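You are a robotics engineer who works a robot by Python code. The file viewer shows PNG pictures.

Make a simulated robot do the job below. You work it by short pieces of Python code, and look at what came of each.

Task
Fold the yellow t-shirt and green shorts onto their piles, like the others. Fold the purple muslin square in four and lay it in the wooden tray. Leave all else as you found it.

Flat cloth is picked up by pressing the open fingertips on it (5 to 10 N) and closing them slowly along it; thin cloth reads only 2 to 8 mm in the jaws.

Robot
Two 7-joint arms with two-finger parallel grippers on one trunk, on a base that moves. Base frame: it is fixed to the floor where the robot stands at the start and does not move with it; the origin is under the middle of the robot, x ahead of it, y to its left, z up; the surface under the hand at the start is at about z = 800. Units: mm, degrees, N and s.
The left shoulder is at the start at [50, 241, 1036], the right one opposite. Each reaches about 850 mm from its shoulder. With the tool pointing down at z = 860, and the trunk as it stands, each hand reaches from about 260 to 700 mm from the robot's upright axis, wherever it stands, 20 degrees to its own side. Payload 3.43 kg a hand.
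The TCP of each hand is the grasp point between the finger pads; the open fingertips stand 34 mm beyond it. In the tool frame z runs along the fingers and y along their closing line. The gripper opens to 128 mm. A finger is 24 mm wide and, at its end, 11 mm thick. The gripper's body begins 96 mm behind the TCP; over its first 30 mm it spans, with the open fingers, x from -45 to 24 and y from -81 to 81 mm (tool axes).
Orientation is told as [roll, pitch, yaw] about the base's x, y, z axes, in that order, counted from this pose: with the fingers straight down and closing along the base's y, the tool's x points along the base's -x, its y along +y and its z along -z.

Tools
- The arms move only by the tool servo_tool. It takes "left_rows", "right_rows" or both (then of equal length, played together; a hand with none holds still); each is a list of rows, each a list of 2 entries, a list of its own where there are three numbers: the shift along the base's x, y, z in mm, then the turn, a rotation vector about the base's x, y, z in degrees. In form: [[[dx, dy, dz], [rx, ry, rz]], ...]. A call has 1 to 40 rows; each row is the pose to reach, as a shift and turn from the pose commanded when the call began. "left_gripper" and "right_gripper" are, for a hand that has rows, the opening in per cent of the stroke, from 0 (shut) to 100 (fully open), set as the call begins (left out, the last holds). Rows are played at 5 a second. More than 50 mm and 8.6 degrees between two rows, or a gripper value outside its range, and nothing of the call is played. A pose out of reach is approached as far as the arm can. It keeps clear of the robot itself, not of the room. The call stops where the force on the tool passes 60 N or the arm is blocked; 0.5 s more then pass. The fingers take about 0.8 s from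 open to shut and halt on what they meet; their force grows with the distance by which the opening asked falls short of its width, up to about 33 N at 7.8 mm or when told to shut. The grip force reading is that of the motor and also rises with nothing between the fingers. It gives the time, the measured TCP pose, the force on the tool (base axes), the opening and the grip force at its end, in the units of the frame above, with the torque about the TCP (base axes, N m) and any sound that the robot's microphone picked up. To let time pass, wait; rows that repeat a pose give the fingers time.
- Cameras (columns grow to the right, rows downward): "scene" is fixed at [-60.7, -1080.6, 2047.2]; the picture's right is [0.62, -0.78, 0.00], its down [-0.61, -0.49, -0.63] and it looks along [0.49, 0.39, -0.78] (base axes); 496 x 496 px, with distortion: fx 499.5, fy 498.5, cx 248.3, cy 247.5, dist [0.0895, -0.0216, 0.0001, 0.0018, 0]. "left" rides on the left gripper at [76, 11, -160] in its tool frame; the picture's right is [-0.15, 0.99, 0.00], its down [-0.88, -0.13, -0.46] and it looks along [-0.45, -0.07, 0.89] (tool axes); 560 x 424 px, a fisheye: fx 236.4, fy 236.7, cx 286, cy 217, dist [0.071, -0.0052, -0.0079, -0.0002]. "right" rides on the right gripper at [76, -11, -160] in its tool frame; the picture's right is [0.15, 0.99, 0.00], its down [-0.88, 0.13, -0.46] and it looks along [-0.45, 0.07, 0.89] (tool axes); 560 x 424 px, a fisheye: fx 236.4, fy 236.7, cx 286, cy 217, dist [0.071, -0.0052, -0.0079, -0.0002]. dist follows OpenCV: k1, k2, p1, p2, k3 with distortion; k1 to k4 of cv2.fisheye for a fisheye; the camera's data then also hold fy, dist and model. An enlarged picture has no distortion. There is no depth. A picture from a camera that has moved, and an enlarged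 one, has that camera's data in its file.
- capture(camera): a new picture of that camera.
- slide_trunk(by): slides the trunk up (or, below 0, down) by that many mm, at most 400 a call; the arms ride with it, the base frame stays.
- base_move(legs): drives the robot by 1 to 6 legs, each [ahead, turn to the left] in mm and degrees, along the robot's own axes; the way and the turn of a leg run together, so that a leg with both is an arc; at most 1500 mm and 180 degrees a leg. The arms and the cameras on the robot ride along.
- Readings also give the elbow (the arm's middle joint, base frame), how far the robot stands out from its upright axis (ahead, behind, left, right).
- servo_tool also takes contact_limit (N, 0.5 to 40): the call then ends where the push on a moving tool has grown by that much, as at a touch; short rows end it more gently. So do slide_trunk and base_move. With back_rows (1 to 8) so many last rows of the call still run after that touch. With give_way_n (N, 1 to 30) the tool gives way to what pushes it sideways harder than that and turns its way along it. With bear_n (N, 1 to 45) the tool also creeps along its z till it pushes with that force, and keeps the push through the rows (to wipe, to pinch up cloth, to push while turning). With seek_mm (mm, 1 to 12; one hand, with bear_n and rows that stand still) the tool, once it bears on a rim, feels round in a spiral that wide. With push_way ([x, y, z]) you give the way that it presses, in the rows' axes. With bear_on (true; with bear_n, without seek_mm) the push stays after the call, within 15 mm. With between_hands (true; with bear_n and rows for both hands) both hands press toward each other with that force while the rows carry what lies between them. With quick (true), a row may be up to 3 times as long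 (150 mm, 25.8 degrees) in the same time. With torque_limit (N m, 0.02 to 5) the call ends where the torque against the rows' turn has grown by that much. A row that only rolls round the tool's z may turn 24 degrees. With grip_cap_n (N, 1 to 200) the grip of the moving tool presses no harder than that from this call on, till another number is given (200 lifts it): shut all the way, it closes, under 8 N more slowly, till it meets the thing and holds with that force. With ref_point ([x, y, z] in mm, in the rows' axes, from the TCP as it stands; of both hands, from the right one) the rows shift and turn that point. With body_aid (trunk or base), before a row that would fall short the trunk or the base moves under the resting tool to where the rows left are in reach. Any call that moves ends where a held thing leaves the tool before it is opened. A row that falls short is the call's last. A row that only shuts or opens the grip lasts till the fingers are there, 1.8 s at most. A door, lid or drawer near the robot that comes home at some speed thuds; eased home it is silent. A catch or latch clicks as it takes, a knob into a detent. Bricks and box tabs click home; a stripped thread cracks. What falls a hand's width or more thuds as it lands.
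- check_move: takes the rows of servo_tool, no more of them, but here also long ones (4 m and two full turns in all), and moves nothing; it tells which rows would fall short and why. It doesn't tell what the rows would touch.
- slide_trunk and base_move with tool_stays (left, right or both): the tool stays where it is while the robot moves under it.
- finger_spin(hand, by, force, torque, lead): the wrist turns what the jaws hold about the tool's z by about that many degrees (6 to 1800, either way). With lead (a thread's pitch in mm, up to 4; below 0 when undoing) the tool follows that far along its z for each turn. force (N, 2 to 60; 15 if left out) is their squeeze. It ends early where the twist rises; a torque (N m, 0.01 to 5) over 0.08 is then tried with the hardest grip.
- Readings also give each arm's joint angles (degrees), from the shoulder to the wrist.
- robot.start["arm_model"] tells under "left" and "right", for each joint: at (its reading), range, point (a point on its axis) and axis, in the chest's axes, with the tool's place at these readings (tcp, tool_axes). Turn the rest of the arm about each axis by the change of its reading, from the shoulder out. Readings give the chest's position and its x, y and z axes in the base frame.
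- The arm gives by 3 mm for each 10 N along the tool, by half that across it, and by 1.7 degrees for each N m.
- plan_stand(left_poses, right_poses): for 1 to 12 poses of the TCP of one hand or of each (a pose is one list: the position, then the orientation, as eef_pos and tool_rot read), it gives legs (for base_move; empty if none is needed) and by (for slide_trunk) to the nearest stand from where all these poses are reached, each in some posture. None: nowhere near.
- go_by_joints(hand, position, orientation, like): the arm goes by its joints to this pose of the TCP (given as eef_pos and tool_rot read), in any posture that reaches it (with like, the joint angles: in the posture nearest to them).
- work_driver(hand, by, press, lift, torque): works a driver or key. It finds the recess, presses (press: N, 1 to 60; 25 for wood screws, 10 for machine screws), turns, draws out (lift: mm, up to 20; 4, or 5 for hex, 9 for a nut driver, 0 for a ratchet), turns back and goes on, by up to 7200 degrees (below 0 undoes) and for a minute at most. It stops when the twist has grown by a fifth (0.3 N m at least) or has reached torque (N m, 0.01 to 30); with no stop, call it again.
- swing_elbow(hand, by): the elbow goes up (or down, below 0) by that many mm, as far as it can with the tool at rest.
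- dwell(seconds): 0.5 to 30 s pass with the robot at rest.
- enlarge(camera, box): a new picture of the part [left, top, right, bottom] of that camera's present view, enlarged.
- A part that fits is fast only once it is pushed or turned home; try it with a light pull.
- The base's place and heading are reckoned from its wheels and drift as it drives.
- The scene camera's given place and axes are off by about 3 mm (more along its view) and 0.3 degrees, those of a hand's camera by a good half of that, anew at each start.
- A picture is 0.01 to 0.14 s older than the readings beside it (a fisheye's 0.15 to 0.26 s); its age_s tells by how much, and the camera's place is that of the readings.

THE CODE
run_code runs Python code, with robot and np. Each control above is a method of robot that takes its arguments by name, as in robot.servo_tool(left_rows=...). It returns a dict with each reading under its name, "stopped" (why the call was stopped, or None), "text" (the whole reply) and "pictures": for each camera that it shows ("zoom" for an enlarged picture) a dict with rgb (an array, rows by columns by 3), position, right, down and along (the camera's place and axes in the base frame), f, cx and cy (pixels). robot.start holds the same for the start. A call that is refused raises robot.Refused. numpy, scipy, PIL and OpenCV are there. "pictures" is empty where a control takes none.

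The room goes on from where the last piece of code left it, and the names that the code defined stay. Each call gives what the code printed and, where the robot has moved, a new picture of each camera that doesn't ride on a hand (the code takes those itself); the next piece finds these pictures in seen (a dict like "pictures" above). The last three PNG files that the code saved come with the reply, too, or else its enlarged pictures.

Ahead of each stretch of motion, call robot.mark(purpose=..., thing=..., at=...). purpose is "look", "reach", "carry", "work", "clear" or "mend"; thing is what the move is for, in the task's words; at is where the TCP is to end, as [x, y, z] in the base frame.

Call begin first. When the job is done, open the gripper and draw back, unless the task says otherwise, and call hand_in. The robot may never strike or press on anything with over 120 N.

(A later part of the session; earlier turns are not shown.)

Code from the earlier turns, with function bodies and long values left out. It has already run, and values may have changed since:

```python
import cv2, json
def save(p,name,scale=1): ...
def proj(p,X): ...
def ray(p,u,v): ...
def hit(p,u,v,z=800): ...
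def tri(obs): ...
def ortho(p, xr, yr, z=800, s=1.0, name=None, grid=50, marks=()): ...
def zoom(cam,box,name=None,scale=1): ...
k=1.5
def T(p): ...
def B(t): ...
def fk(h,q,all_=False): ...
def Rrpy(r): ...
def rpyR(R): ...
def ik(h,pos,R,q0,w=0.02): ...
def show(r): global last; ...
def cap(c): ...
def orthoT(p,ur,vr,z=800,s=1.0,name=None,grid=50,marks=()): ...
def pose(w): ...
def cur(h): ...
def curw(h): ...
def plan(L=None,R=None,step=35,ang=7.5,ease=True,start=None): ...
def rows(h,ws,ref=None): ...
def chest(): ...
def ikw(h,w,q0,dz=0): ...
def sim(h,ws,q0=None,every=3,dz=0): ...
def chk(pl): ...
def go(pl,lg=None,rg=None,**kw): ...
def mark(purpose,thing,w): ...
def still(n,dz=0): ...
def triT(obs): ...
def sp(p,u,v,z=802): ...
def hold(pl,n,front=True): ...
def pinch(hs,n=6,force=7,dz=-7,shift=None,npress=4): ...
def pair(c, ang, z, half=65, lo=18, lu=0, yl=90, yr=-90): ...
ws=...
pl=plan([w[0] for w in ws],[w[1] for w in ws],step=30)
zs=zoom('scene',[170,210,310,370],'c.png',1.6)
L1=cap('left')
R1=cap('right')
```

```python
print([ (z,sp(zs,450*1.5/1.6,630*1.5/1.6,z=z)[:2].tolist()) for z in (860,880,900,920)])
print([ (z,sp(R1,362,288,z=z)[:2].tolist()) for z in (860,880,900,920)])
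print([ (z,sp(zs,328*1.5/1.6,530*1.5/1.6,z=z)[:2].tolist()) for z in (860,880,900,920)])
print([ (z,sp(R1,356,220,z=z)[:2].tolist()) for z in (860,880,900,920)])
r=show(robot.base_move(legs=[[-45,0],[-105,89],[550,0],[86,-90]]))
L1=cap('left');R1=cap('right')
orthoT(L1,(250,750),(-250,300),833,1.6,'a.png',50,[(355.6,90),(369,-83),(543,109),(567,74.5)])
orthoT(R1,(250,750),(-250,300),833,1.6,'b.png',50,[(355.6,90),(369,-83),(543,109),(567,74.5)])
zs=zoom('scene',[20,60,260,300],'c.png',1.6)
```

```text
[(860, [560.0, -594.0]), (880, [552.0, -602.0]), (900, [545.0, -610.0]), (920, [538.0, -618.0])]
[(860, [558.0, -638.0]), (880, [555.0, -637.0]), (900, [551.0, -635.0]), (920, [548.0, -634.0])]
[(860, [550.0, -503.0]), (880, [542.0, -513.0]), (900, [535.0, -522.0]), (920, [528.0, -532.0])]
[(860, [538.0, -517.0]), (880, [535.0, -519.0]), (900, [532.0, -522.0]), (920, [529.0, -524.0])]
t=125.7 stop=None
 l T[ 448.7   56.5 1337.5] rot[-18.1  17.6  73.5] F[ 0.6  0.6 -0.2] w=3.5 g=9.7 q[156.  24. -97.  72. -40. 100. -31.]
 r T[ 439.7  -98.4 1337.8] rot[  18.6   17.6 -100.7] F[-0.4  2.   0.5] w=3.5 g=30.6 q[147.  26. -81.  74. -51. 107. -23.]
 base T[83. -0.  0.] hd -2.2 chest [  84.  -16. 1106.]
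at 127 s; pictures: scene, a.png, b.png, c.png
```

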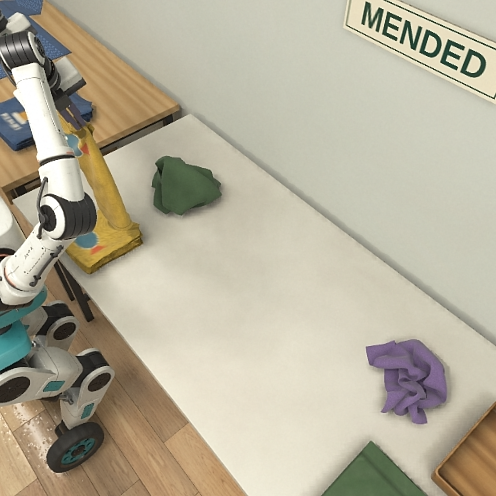

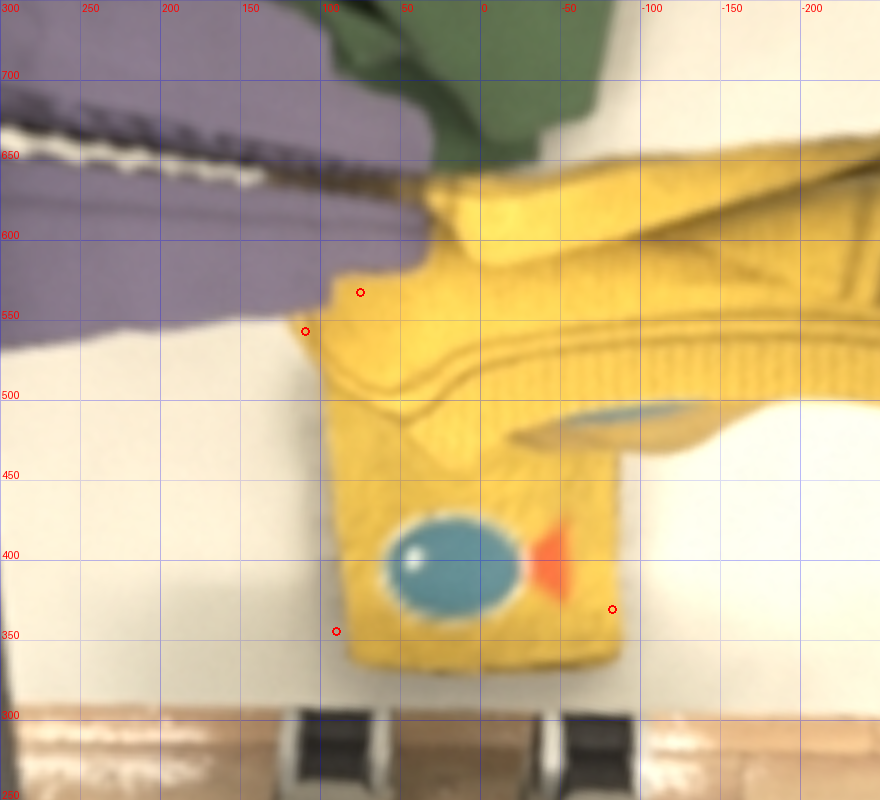

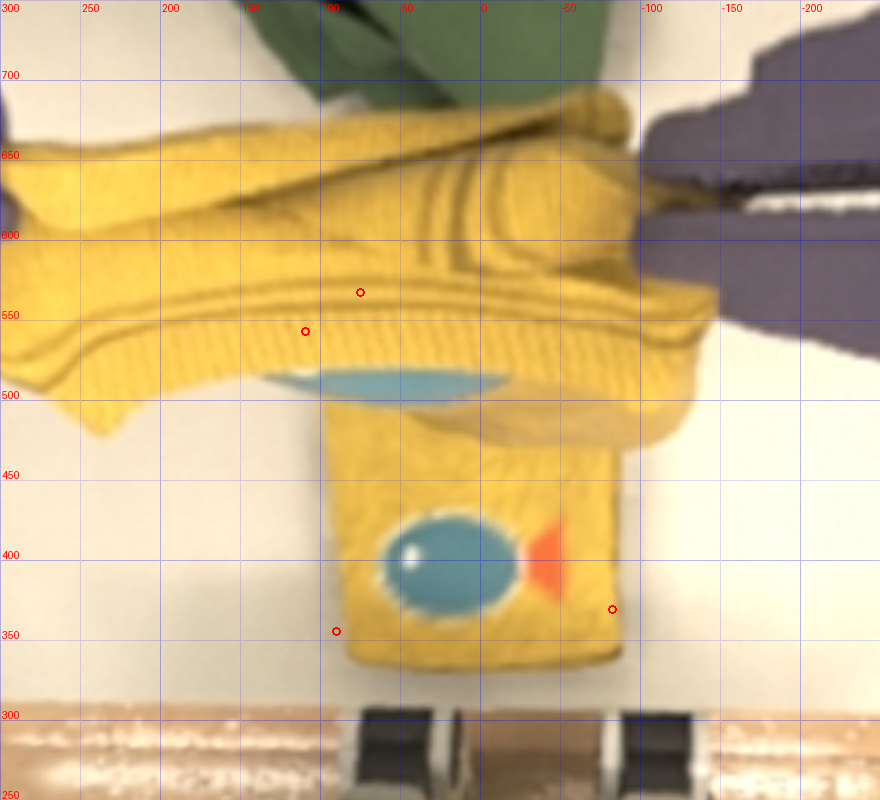

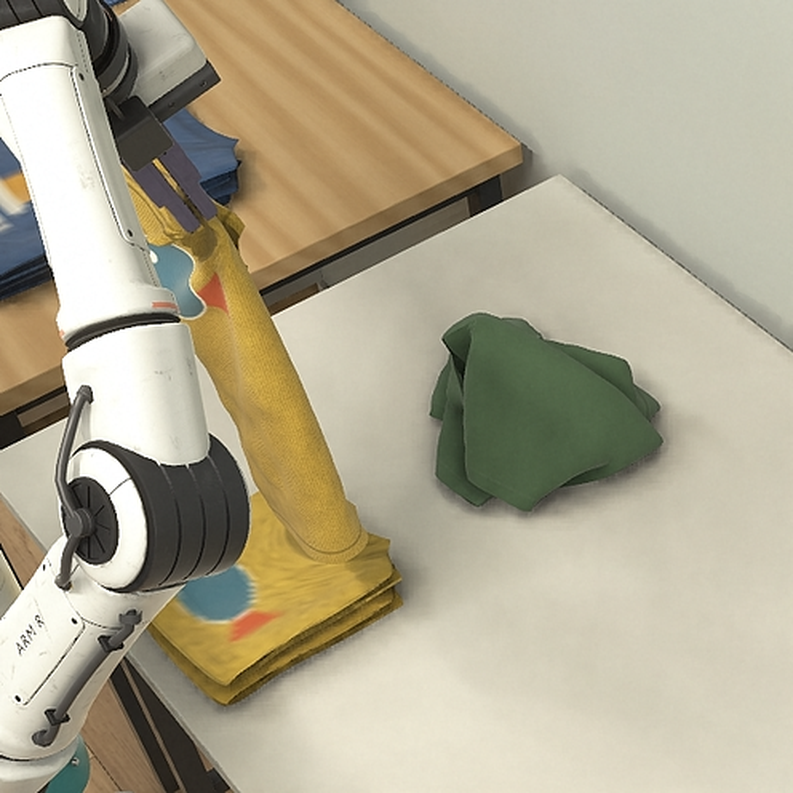

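```python
def pairz(c,ang,z,dzl=0,**kw):
    a,b=pair(c,ang,z,**kw); a[2]+=dzl/2; b[2]-=dzl/2; return a,b
ws=[pairz((575,15),93,1275,14,half=68,lu=-18)]
mark('carry','yellow t-shirt',ws[-1][0])
pl=plan([w[0] for w in ws],[w[1] for w in ws],step=22); chk(pl)
go(pl)
L1=cap('left');R1=cap('right')
orthoT(L1,(250,750),(-250,300),860,1.6,'a.png',50)
orthoT(R1,(250,750),(-250,300),860,1.6,'b.png',50)
zs=zoom('scene',[40,100,220,280],'c.png',1.6)
```

```text
check 8 every row is in reach
t=128.8 stop=None
 l T[ 560.3   92.7 1312.1] rot[-18.8  18.4  79.5] F[ 0.6  1.2 -1.4] w=3.5 g=10.0 q[ 147.   23. -103.   62.  -48.   97.  -40.]
 r T[ 568.7  -63.1 1298.5] rot[ 18.6  16.5 -94.9] F[0.  1.2 0.7] w=3.5 g=31.2 q[136.  14. -85.  54. -61. 102. -43.]
 base T[83. -0.  0.] hd -2.2 chest [  85.  -16. 1106.] left joints allow a turn about the tool's z of: [140.0, -230.0] | right joints allow a turn about the tool's z of: [240.0, -130.0]
at 130 s; pictures: scene, a.png, b.png, c.png
```

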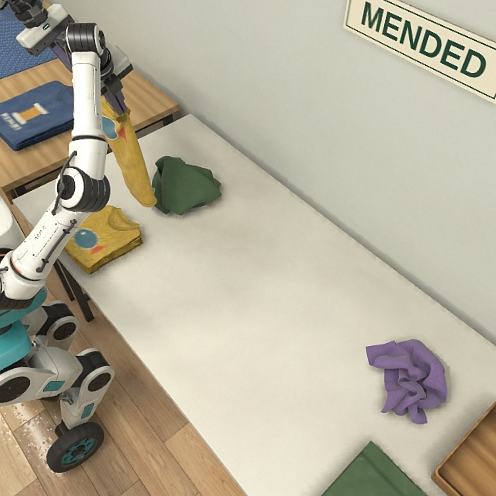

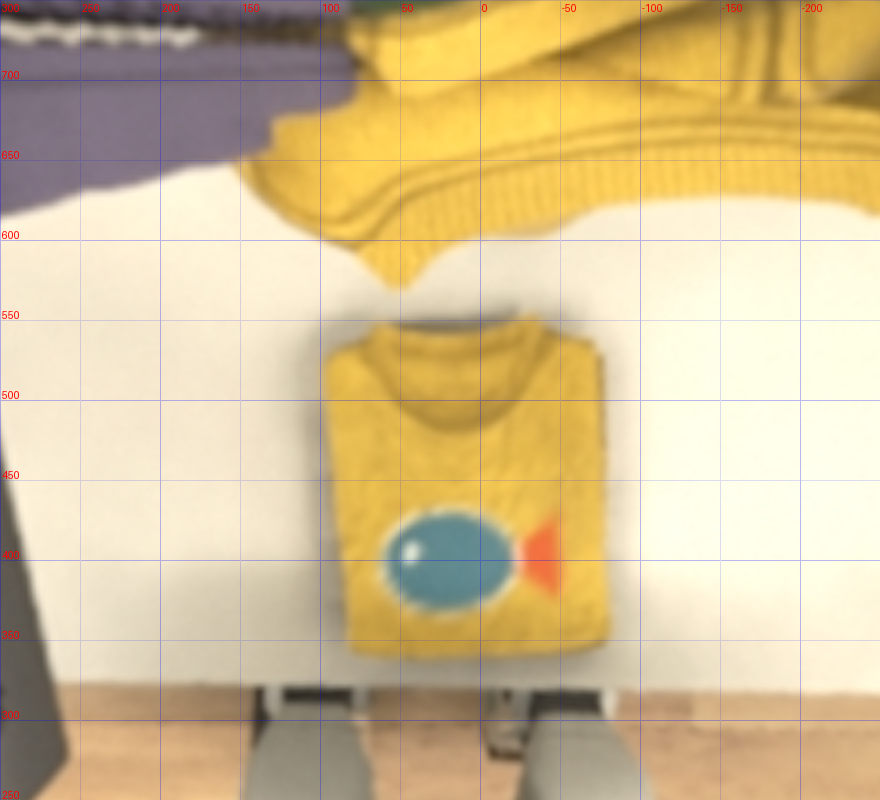

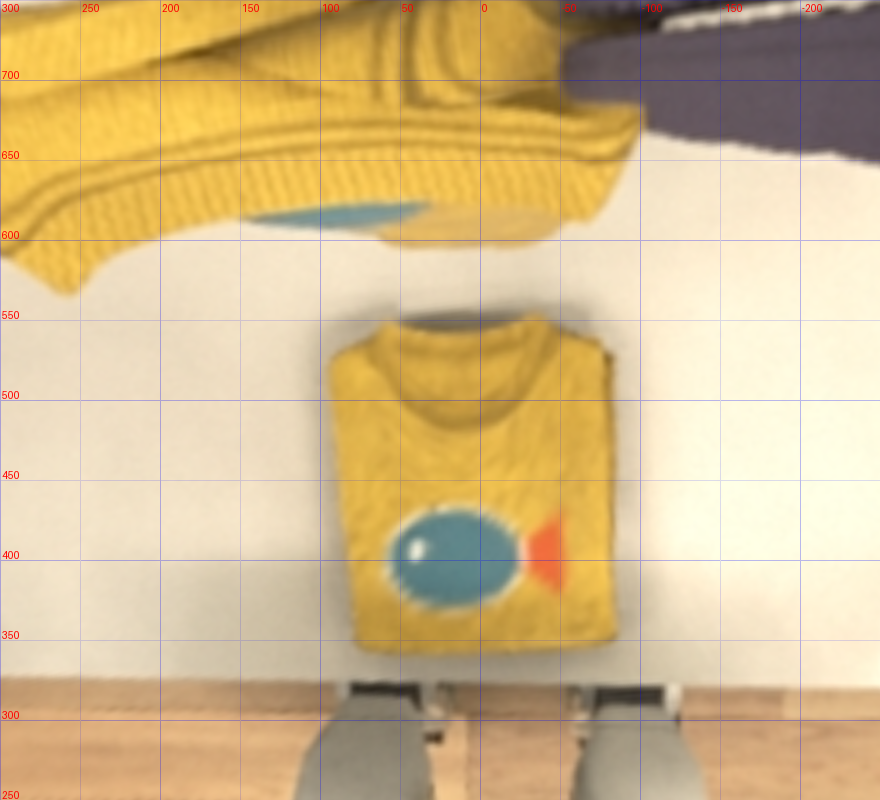

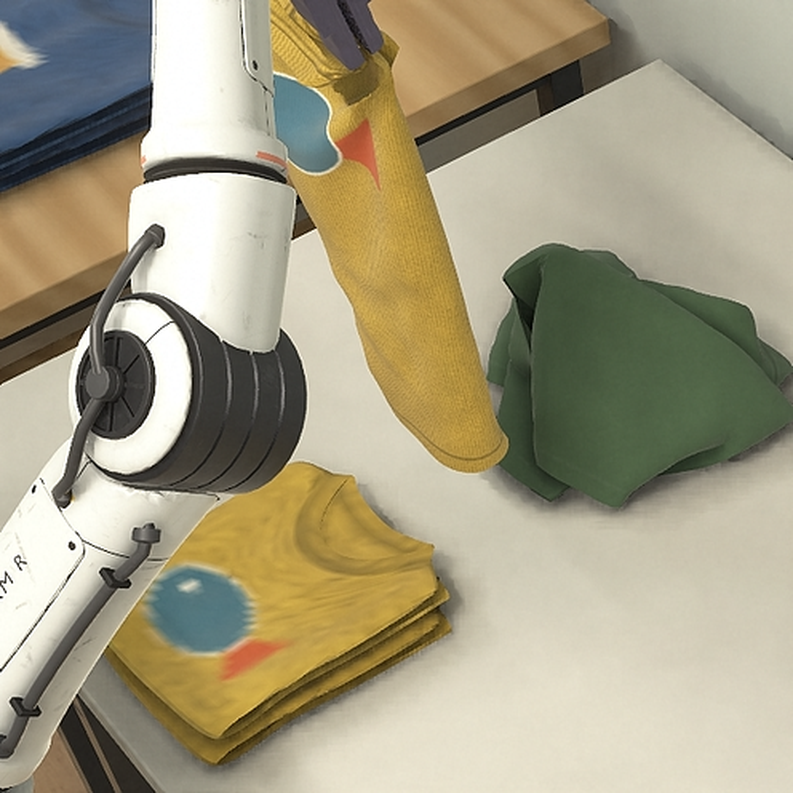

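```python
ws=[pairz((c,v),93,z,14,half=68,lu=l) for c,v,z,l in [(537,15,1247,-17),(492,13,1220,-13),(425,10,1158,-4),(372,7,1095,6),(343,5,1052,13)]]
mark('work','yellow t-shirt',ws[-1][0])
pl=plan([w[0] for w in ws],[w[1] for w in ws],step=22); chk(pl)
go(pl)
L1=cap('left');R1=cap('right')
save(L1,'a.png',1.5);save(R1,'b.png',1.5)
zs=zoom('scene',[30,150,170,290],'c.png',1.6)
```

```text
check 16 every row is in reach
t=133.6 stop=None
 l T[ 347.2   83.8 1090.5] rot[13.7 17.2 85.1] F[0.4 0.8 0.5] w=3.5 g=9.9 q[ 142.   45. -105.  121.  -31.   78.  -14.]
 r T[ 354.7  -73.6 1076.9] rot[-13.3  18.9 -99.4] F[0.3 1.8 1.8] w=3.5 g=31.5 q[121.  40. -86. 117. -41.  84. -14.]
 base T[83. -0.  0.] hd -2.2 chest [  85.  -16. 1106.] left joints allow a turn about the tool's z of: [190.0, -210.0] | right joints allow a turn about the tool's z of: [230.0, -180.0]
at 134 s; pictures: scene, a.png, b.png, c.png
```

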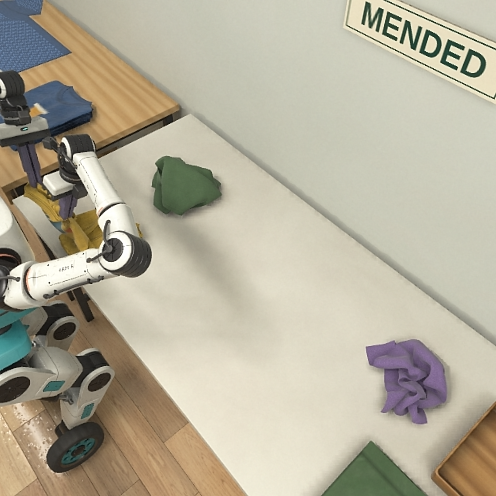

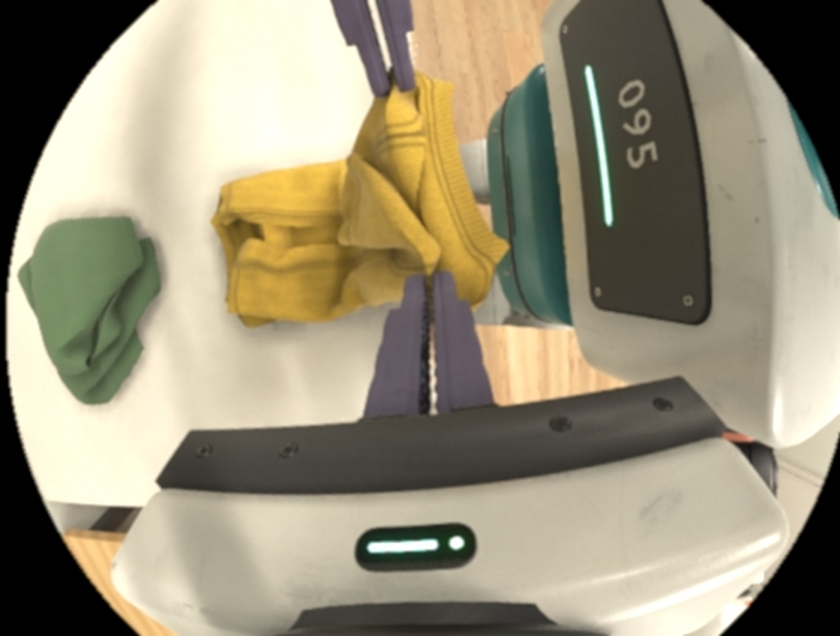

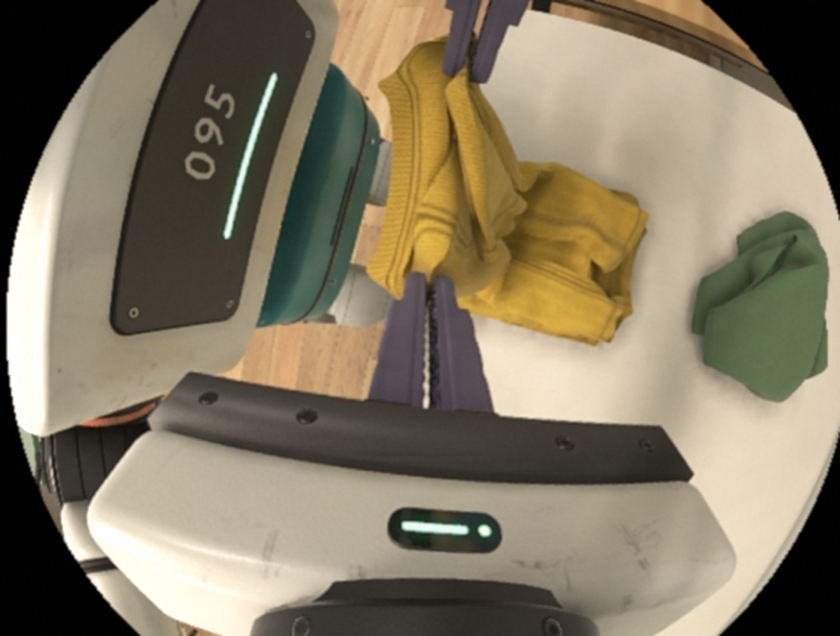

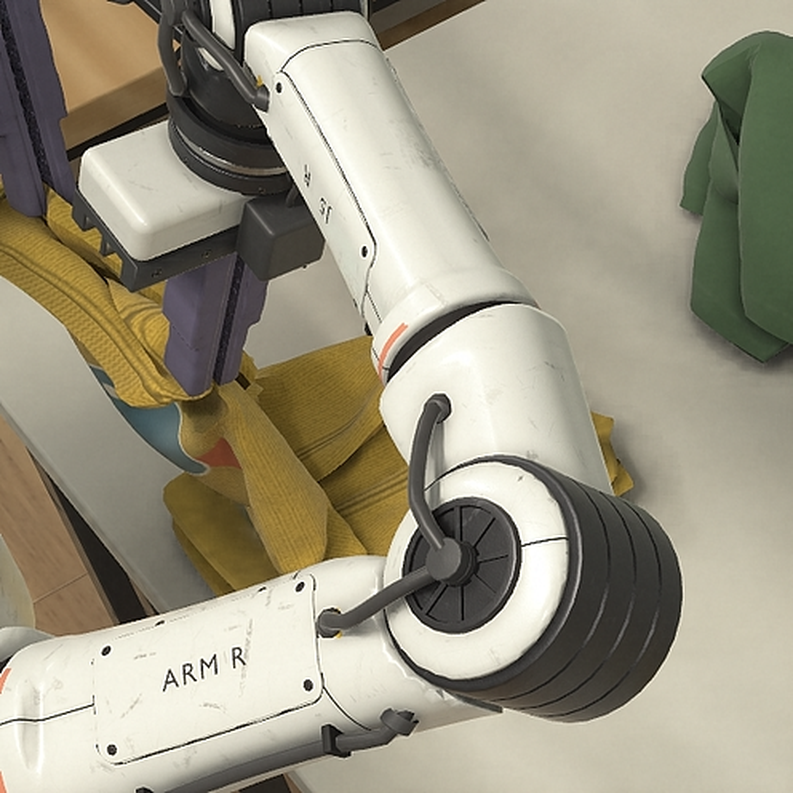

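```python
zl=zoom('left',[125,85,275,235]); zr=zoom('right',[300,90,445,245])
orthoT(zl,(280,620),(-150,170),842,2.5,'a.png',50)
orthoT(zr,(280,620),(-150,170),842,2.5,'b.png',50)
save(zr,'c.png',1.5)
```

```text
at 138 s; pictures: a.png, b.png, c.png
```

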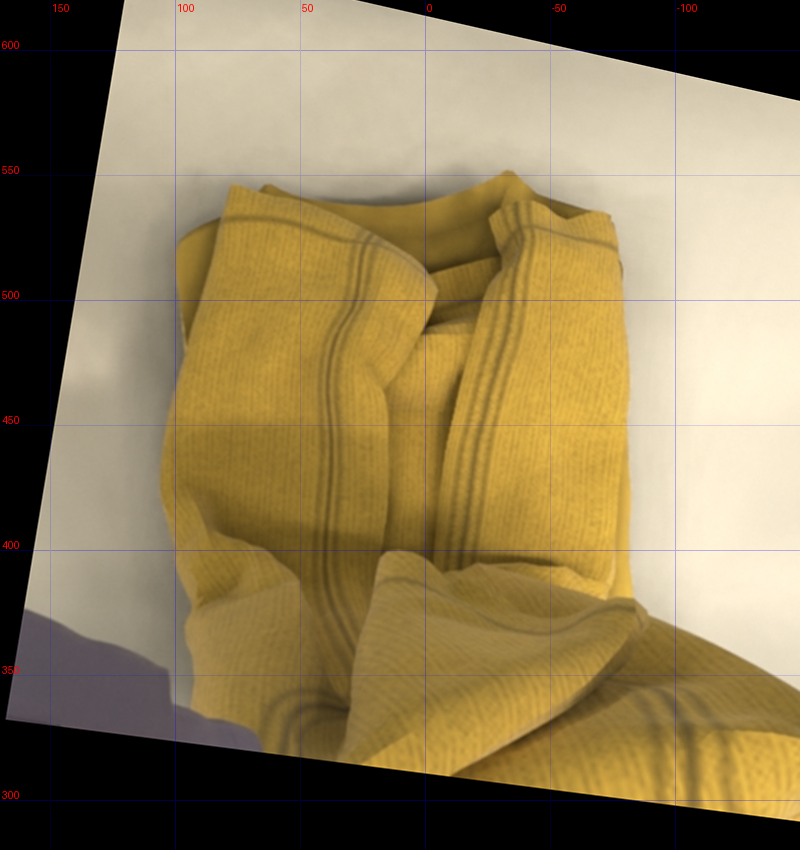

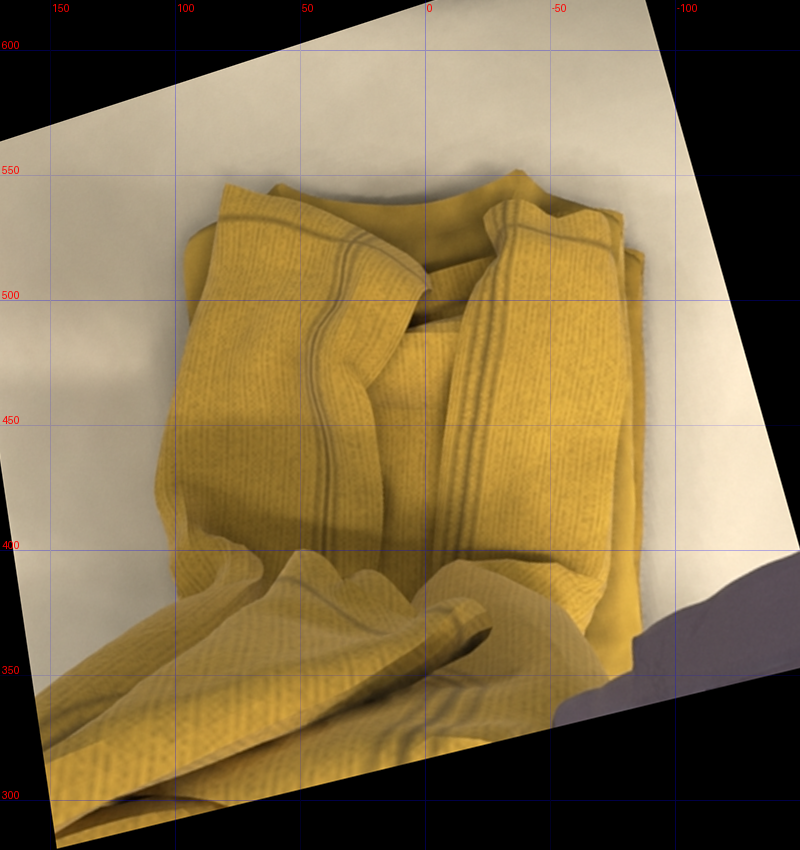

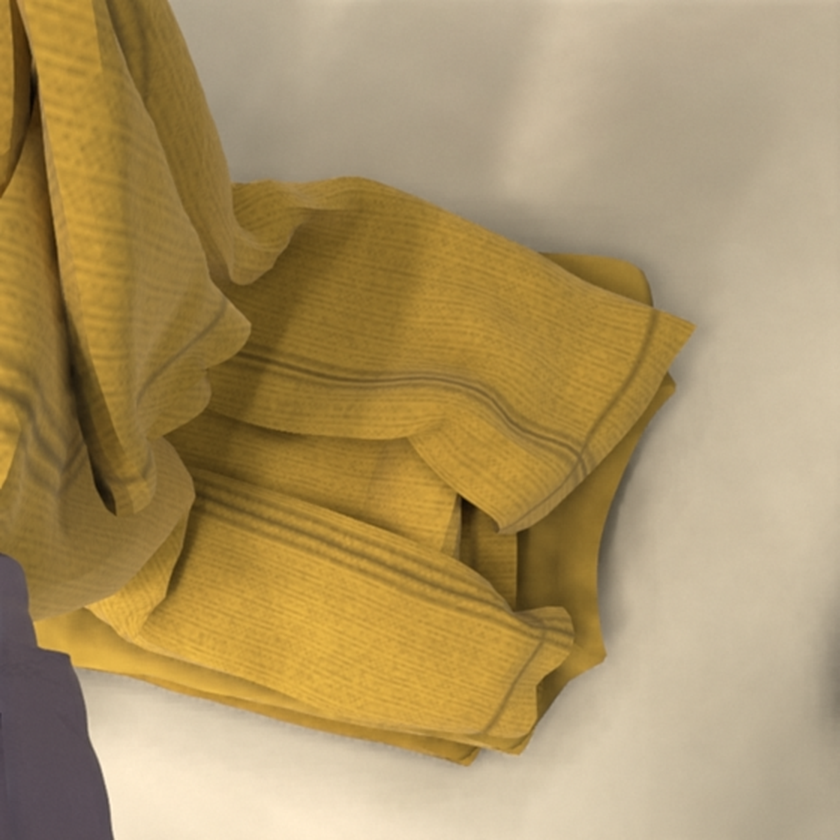

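```python
ws=[pairz((c,v),a,z,d,half=68,lu=l) for c,v,a,z,d,l in [(358,5,93,1030,13,17),(405,6,92,982,10,24),(462,8,91,925,6,32),(502,9,90,885,3,37),(520,9,89,866,0,39)]]
mark('work','yellow t-shirt',ws[-1][0])
pl=plan([w[0] for w in ws],[w[1] for w in ws],step=20); chk(pl)
go(pl)
L1=cap('left');R1=cap('right')
save(L1,'a.png',1.5);save(R1,'b.png',1.5)
zs=zoom('scene',[40,170,170,300],'c.png',1.6)
```

```text
check 15 every row is in reach
t=141.4 stop=None
 l T[541.1  86.3 891.6] rot[40.1 17.5 85.1] F[-0.2 -1.6  2.5] w=3.5 g=9.2 q[  98.   20. -116.   59.  -34.   96.  -57.]
 r T[539.5 -68.6 891.7] rot[ -40.1   16.1 -107. ] F[ 0.3  1.3 -0.7] w=3.5 g=30.5 q[  90.   12. -100.   51.  -46.  103.  -51.]
 base T[83. -0.  0.] hd -2.2 chest [  84.  -16. 1106.] left joints allow a turn about the tool's z of: [120.0, -240.0] | right joints allow a turn about the tool's z of: [240.0, -120.0]
at 141 s; pictures: scene, a.png, b.png, c.png
```

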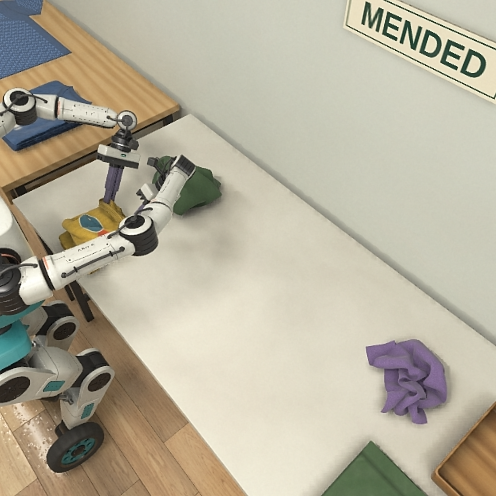

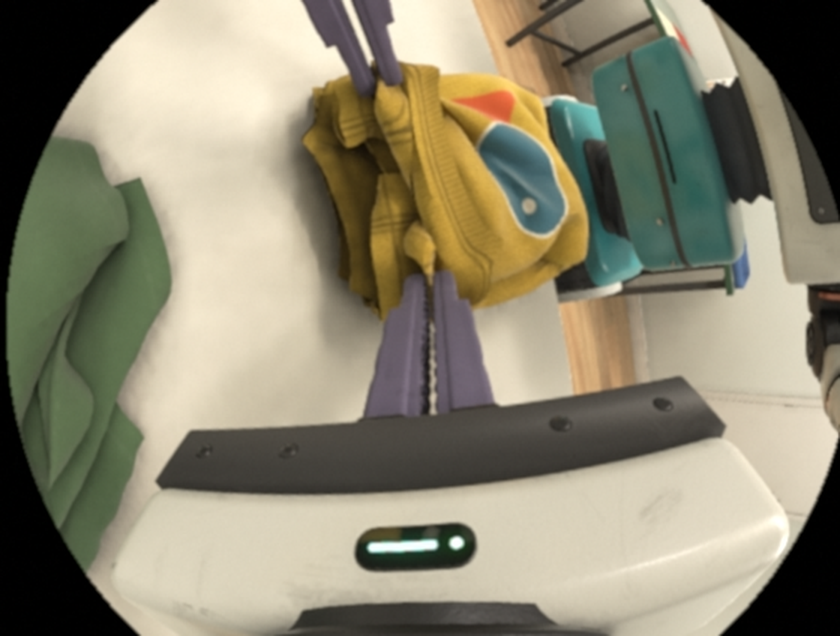

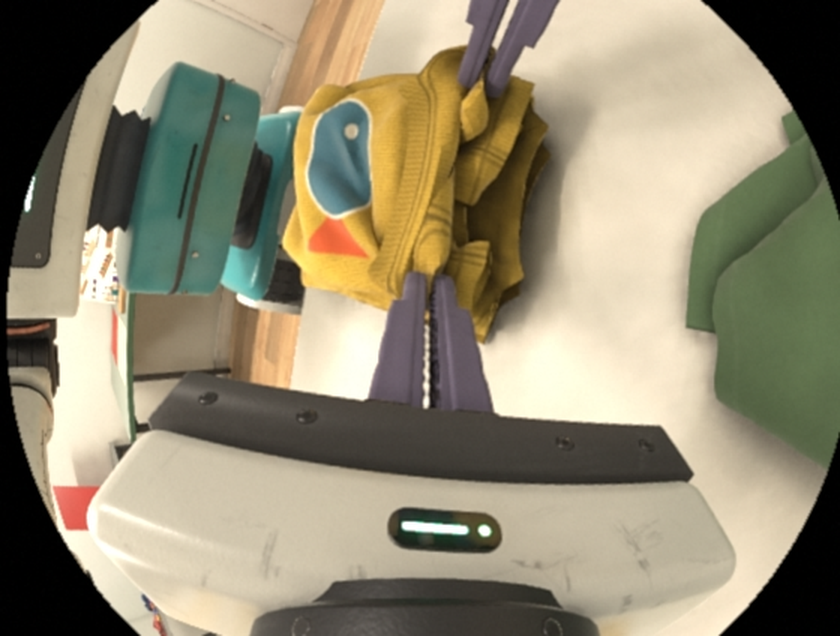

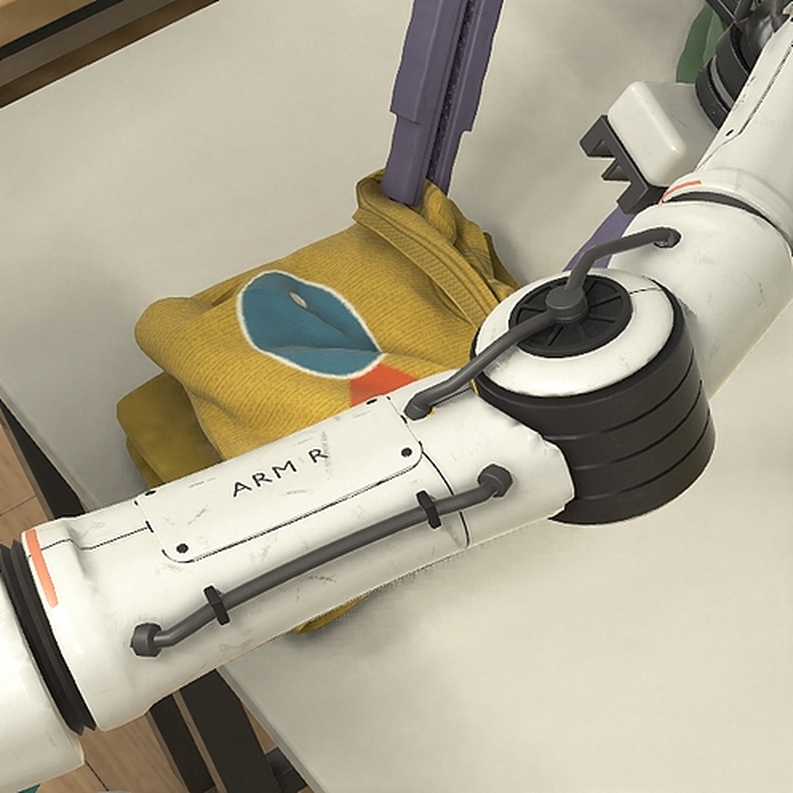

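```python
zl=zoom('left',[195,30,405,220],'a.png',1.5); zr=zoom('right',[180,20,380,235],'b.png',1.5)
print(triT([(L1,529/k,205/k),(R1,351/k,131/k)]), 'eye')
print(triT([(L1,454/k,102/k),(R1,309/k,250/k)]), 'tail')
print(triT([(L1,516/k,93/k),(R1,309/k,250/k)]), 'tail')
```

```text
(array([430.,  38., 881.]), array([1.7, 1.7])) eye
(array([460., -44., 892.]), array([17.7, 17.7])) tail
(array([406., -52., 879.]), array([3.9, 3.9])) tail
at 141 s; pictures: a.png, b.png
```

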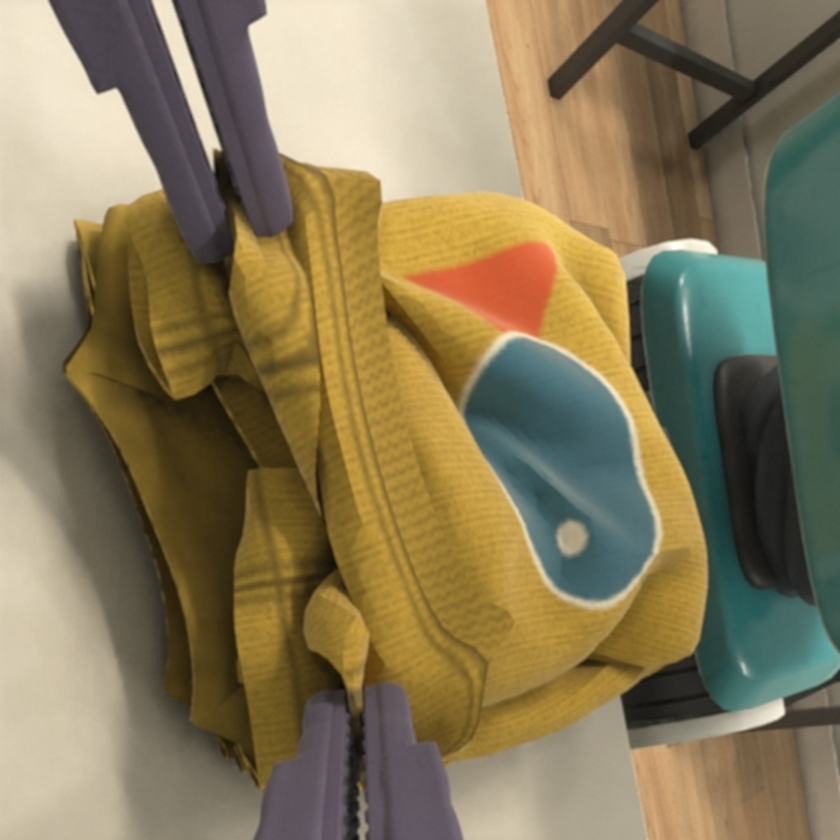

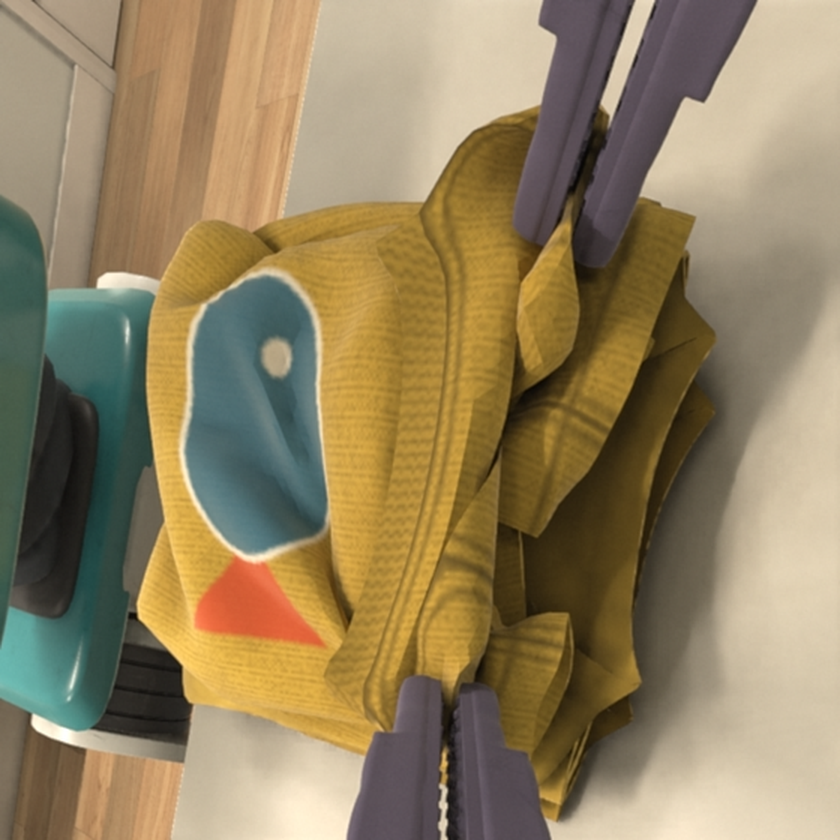

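```python
ws=[pair((545,9),89,895,half=72,lu=39),pair((535,9),90,945,half=74,lu=20),pair((470,9),92,960,half=70,lu=0)]
mark('clear','yellow t-shirt',ws[-1][0])
pl=hold(plan([w[0] for w in ws],[w[1] for w in ws],step=30),3); chk(pl)
go(pl,16,16)
L1=cap('left');R1=cap('right')
save(L1,'a.png',1.5);save(R1,'b.png',1.5)
zs=zoom('scene',[40,170,170,300],'c.png',1.6)
```

```text
check 12 every row is in reach
t=144.7 stop=None
 l T[467.6  89.6 991.6] rot[-0.1 18.  81.8] F[ 1.6  0.8 -0.2] w=15.6 g=0.0 q[ 132.   43. -117.  118.  -55.   63.  -22.]
 r T[472.7 -71.3 991.3] rot[ -0.2  18.1 -98.5] F[-0.9  0.4  0.1] w=15.6 g=0.2 q[114.  37. -98. 111. -63.  73. -22.]
 base T[83. -0.  0.] hd -2.2 chest [  85.  -16. 1105.] left joints allow a turn about the tool's z of: [160.0, -220.0] | right joints allow a turn about the tool's z of: [230.0, -150.0]
at 145 s; pictures: scene, a.png, b.png, c.png
```

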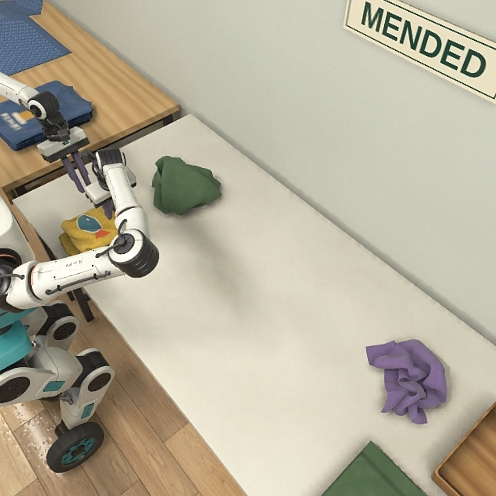

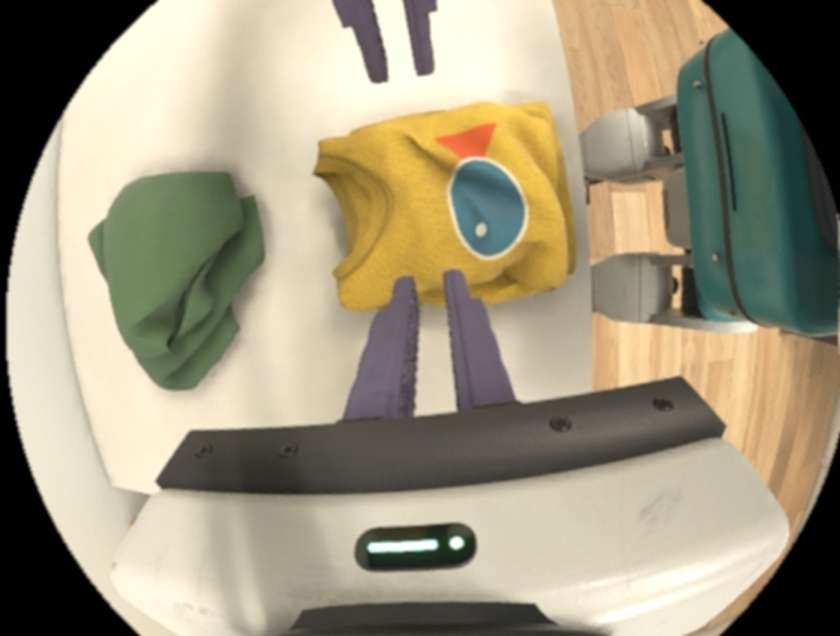

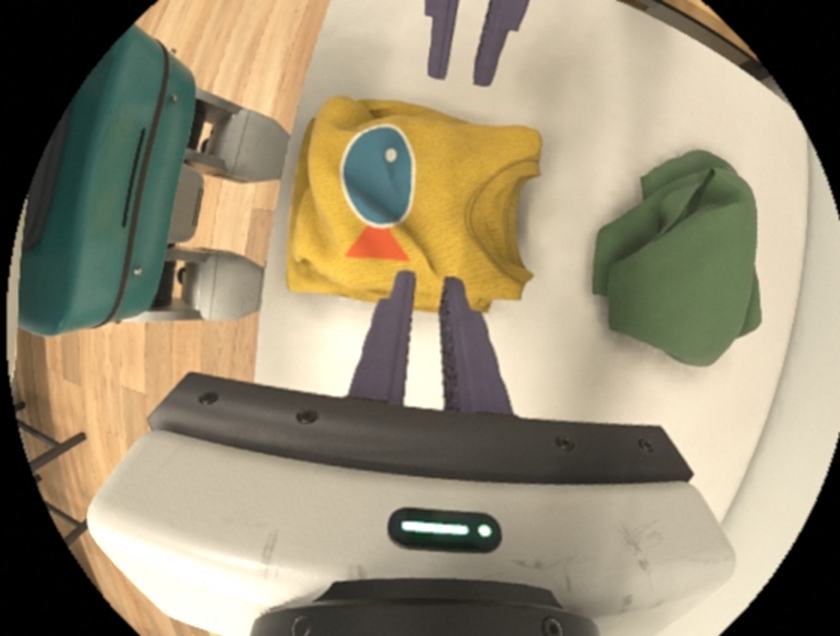

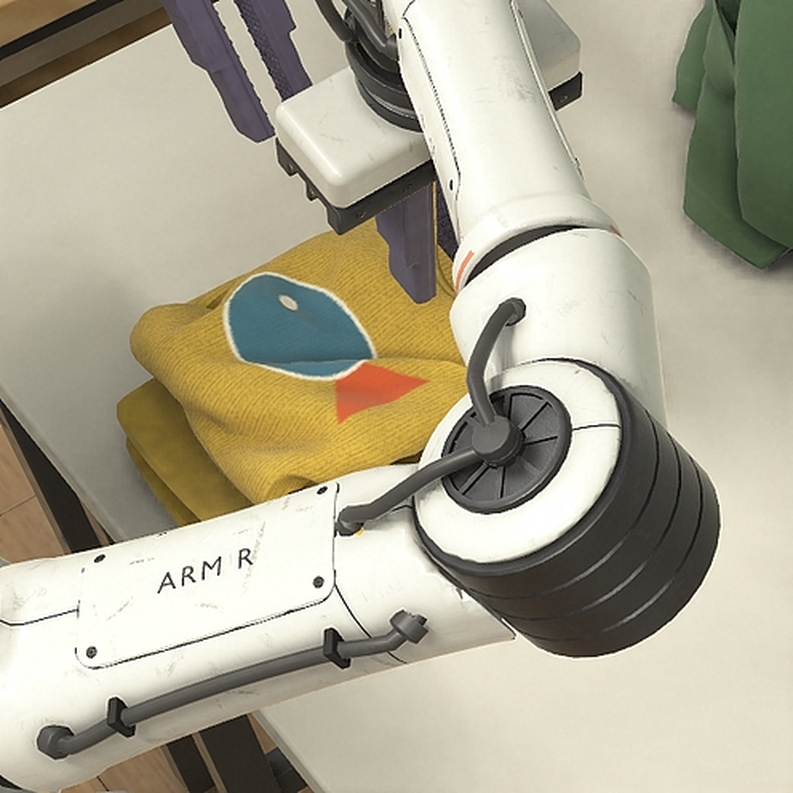

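```python
from scipy import ndimage as ndi
def sweep(ps,ur,vr,zs_,s=1.0,win=9):
    best=None; sc=[]
    for z in zs_:
        ims=[cv2.cvtColor(orthoT(p,ur,vr,z,s),cv2.COLOR_RGB2GRAY).astype(np.float32) for p in ps]
        ims=[cv2.GaussianBlur(i,(0,0),0.8)-cv2.GaussianBlur(i,(0,0),5) for i in ims]
        a,b=ims[:2]; g=lambda x: cv2.GaussianBlur(x,(0,0),win/2)
        sc.append(g(a*b)/np.sqrt(g(a*a)*g(b*b)+1e-2))
    sc=np.array(sc); return np.array(zs_)[sc.argmax(0)],sc.max(0)
zl=zoom('left',[200,55,395,220]); zr=zoom('right',[180,50,375,220])
H,C=sweep([zl,zr],(320,600),(-110,130),np.arange(796,905,2.),1.0,14)
np.set_printoptions(linewidth=220,suppress=True)
print('v:',np.arange(130,-110,-15)[1:])
for i in range(10,280,15): print(600-i,np.where(C[i,15::15]>0.35,H[i,15::15]-800,-9).astype(int))
orthoT(zl,(300,620),(-150,170),862,2.5,'a.png',50)
orthoT(zr,(300,620),(-150,170),862,2.5,'b.png',50)
```

```text
v: [115 100  85  70  55  40  25  10  -5 -20 -35 -50 -65 -80 -95]
590 [-2 -4 -4 -4  6 -4 -4 -2 -4 72 -9 -9 36 32 22]
575 [-9 -9 -4 -9 42 -4 10 10  8 48 48 44 32 -9 -9]
560 [-9 -9 44 12 48 14 28 30 -9 52 52 50 64 -9 -9]
545 [-9 -9 68 64 64 62 46 52 56 60 24 66 66 26 -9]
530 [ -9  -9  -9  66  66  68 104  64  66  66  72  -9  -9  -9  -9]
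515 [-9 -9 -9 -9 68 68 66 66 70 72 74 -9 -9 -9 -9]
500 [-9 -9 -9 26 70 68 66 60 76 74 72 -9 -9 -9 -9]
485 [ 92 104  -9  -9  -9  78  78  -9  76  72  74  72  -9  -9  24]
470 [ 96 104  60  -9  -9  84 104  82  74  74  76  76  -9  -9  -9]
455 [102 104  -9  96  88  92 104  -9  52  72  74  72  -9  -9  -9]
440 [-9 -9 -9 86 86 88 96 -9 54 78 76 72 -9 -9 -9]
425 [-9 -9 62 86 86 80 80 76 80 80 80 76 -9 -9 -9]
410 [-9 -9 60 -9 84 82 82 94 88 84 78 80 -9 44 44]
395 [-9 66 64 -9 82 76 -9 98 94 90 84 80 -9 42 42]
380 [ -9  -9  64  80  84  70 104  98  90  88  82  80   4  -9  -9]
365 [ -9  -9  -9  -9  -9  -9 104  94  -9  -9  74  78  -9  -9  -9]
350 [-9 -9 32 22 -9 -9 84 -9 -9 -9 -9 68 64 -9 -9]
335 [ 30  30  16  16 104 104 104 104  14  12  -9  -9  14  38  34]
at 145 s; pictures: a.png, b.png
```

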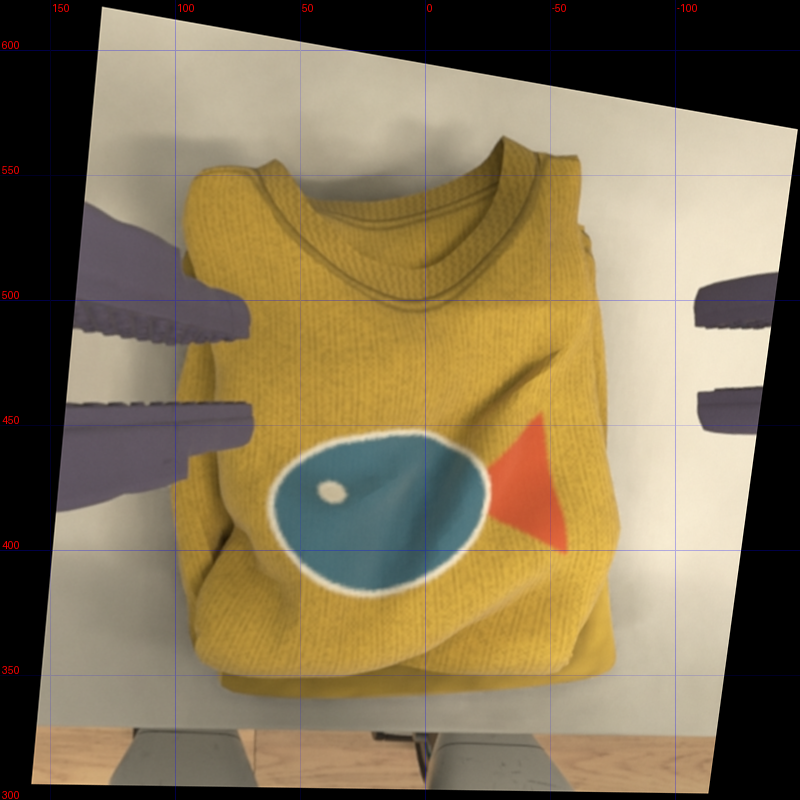

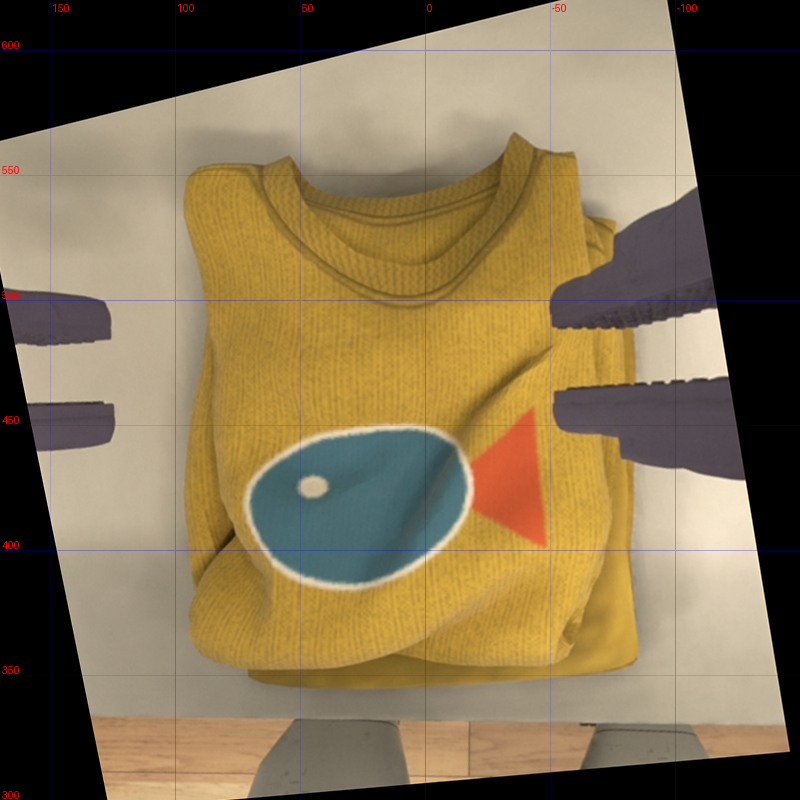

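```python
ws=[pair((425,10),92,925,half=42,lo=38),pair((405,10),92,890,half=24,lo=46),pair((403,10),92,857,half=22,lo=48),pair((403,10),92,855,half=42,lo=48),pair((403,10),92,855,half=62,lo=48),pair((410,10),92,900,half=80,lo=40),pair((450,10),92,965,half=85,lo=20)]
mark('work','yellow t-shirt',ws[4][0])
pl=plan([w[0] for w in ws],[w[1] for w in ws],step=16); chk(pl)
go(pl,44,44)
L1=cap('left');R1=cap('right')
zl=zoom('left',[190,45,385,210]); zr=zoom('right',[190,40,385,210])
H,C=sweep([zl,zr],(320,600),(-110,130),np.arange(796,905,2.),1.0,14)
print('v:',np.arange(130,-110,-15)[1:])
for i in range(10,280,15): print(600-i,np.where(C[i,15::15]>0.35,H[i,15::15]-800,-9).astype(int))
orthoT(zr,(300,620),(-150,170),862,2.5,'b.png',50)
zs=zoom('scene',[40,170,170,300],'c.png',1.6)
```

```text
check 21 every row is in reach
t=149.6 stop=None
 l T[446.5 106.6 997.6] rot[ 0.1 19.6 81.7] F[-0.2  0.4  0.8] w=43.7 g=0.0 q[ 126.   51. -108.  123.  -59.   69.  -19.]
 r T[453.3 -86.3 997.8] rot[ -0.3  19.8 -98.2] F[ 0.6 -0.3 -0.1] w=43.7 g=0.1 q[114.  42. -96. 116. -62.  73. -22.]
 base T[83. -0.  0.] hd -2.2 chest [  85.  -16. 1107.] left joints allow a turn about the tool's z of: [160.0, -210.0] | right joints allow a turn about the tool's z of: [230.0, -150.0]
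v: [115 100  85  70  55  40  25  10  -5 -20 -35 -50 -65 -80 -95]
590 [-4 -4 -4 -2 10 -2 -4 -4 -2 42 40 34 28 -9 -9]
575 [12 24 38 48 38 -2  4  6  8 48 46 42 -9 -9 -9]
560 [-9 52 48 -9 46 12 20 20 84 50 48 24 62 -9 -9]
545 [-9 58 60 62 26 52 42 46 86 58 30 64 62 -9 -9]
530 [50 56 58 64 66 66 54 60 62 30 68 68 38 -9 -9]
515 [ -9  52  -9  66  68  68  68  62  68  68  70  -9  -9 104  -9]
500 [-9 -9 -9 -9 68 70 68 64 72 70 70 -9 -9 -9 -9]
485 [-9 -9 56 -9 -9 80 66 66 74 70 68 14 -9 -9 30]
470 [-9 30 56 58 -9 -9 82 80 -9 82 66 64 24 36 34]
455 [98 24 56 56 74 82 92 -9 40 50 52 60 94 42 42]
440 [98 14 54 54 72 78 88 98 44 50 54 60 94 48 46]
425 [ -9  14  54  56  66  68  68  68  48  52  56  60  -9  -9 100]
410 [-9 -9 52 52 62 62 66 72 82 78 74 64 50 38 -9]
395 [-9 -9 52 52 62 60 58 -9 84 80 78 64 48 36 -9]
380 [ -9  44  -9  54  62  60  54 104  90  94  92  -9  -9  -9  -9]
365 [ -9  40  54  54  52  54 104 100  94  92  -9  -9  68  -9  -9]
350 [-9 -9 -9 -9  2 82 86 86 80 76 20 -9 -9 -9 24]
335 [-2 18 -9 24 38 68 -9 -9 42 42  8 -9 -9 38 28]
at 150 s; pictures: scene, b.png, c.png
```

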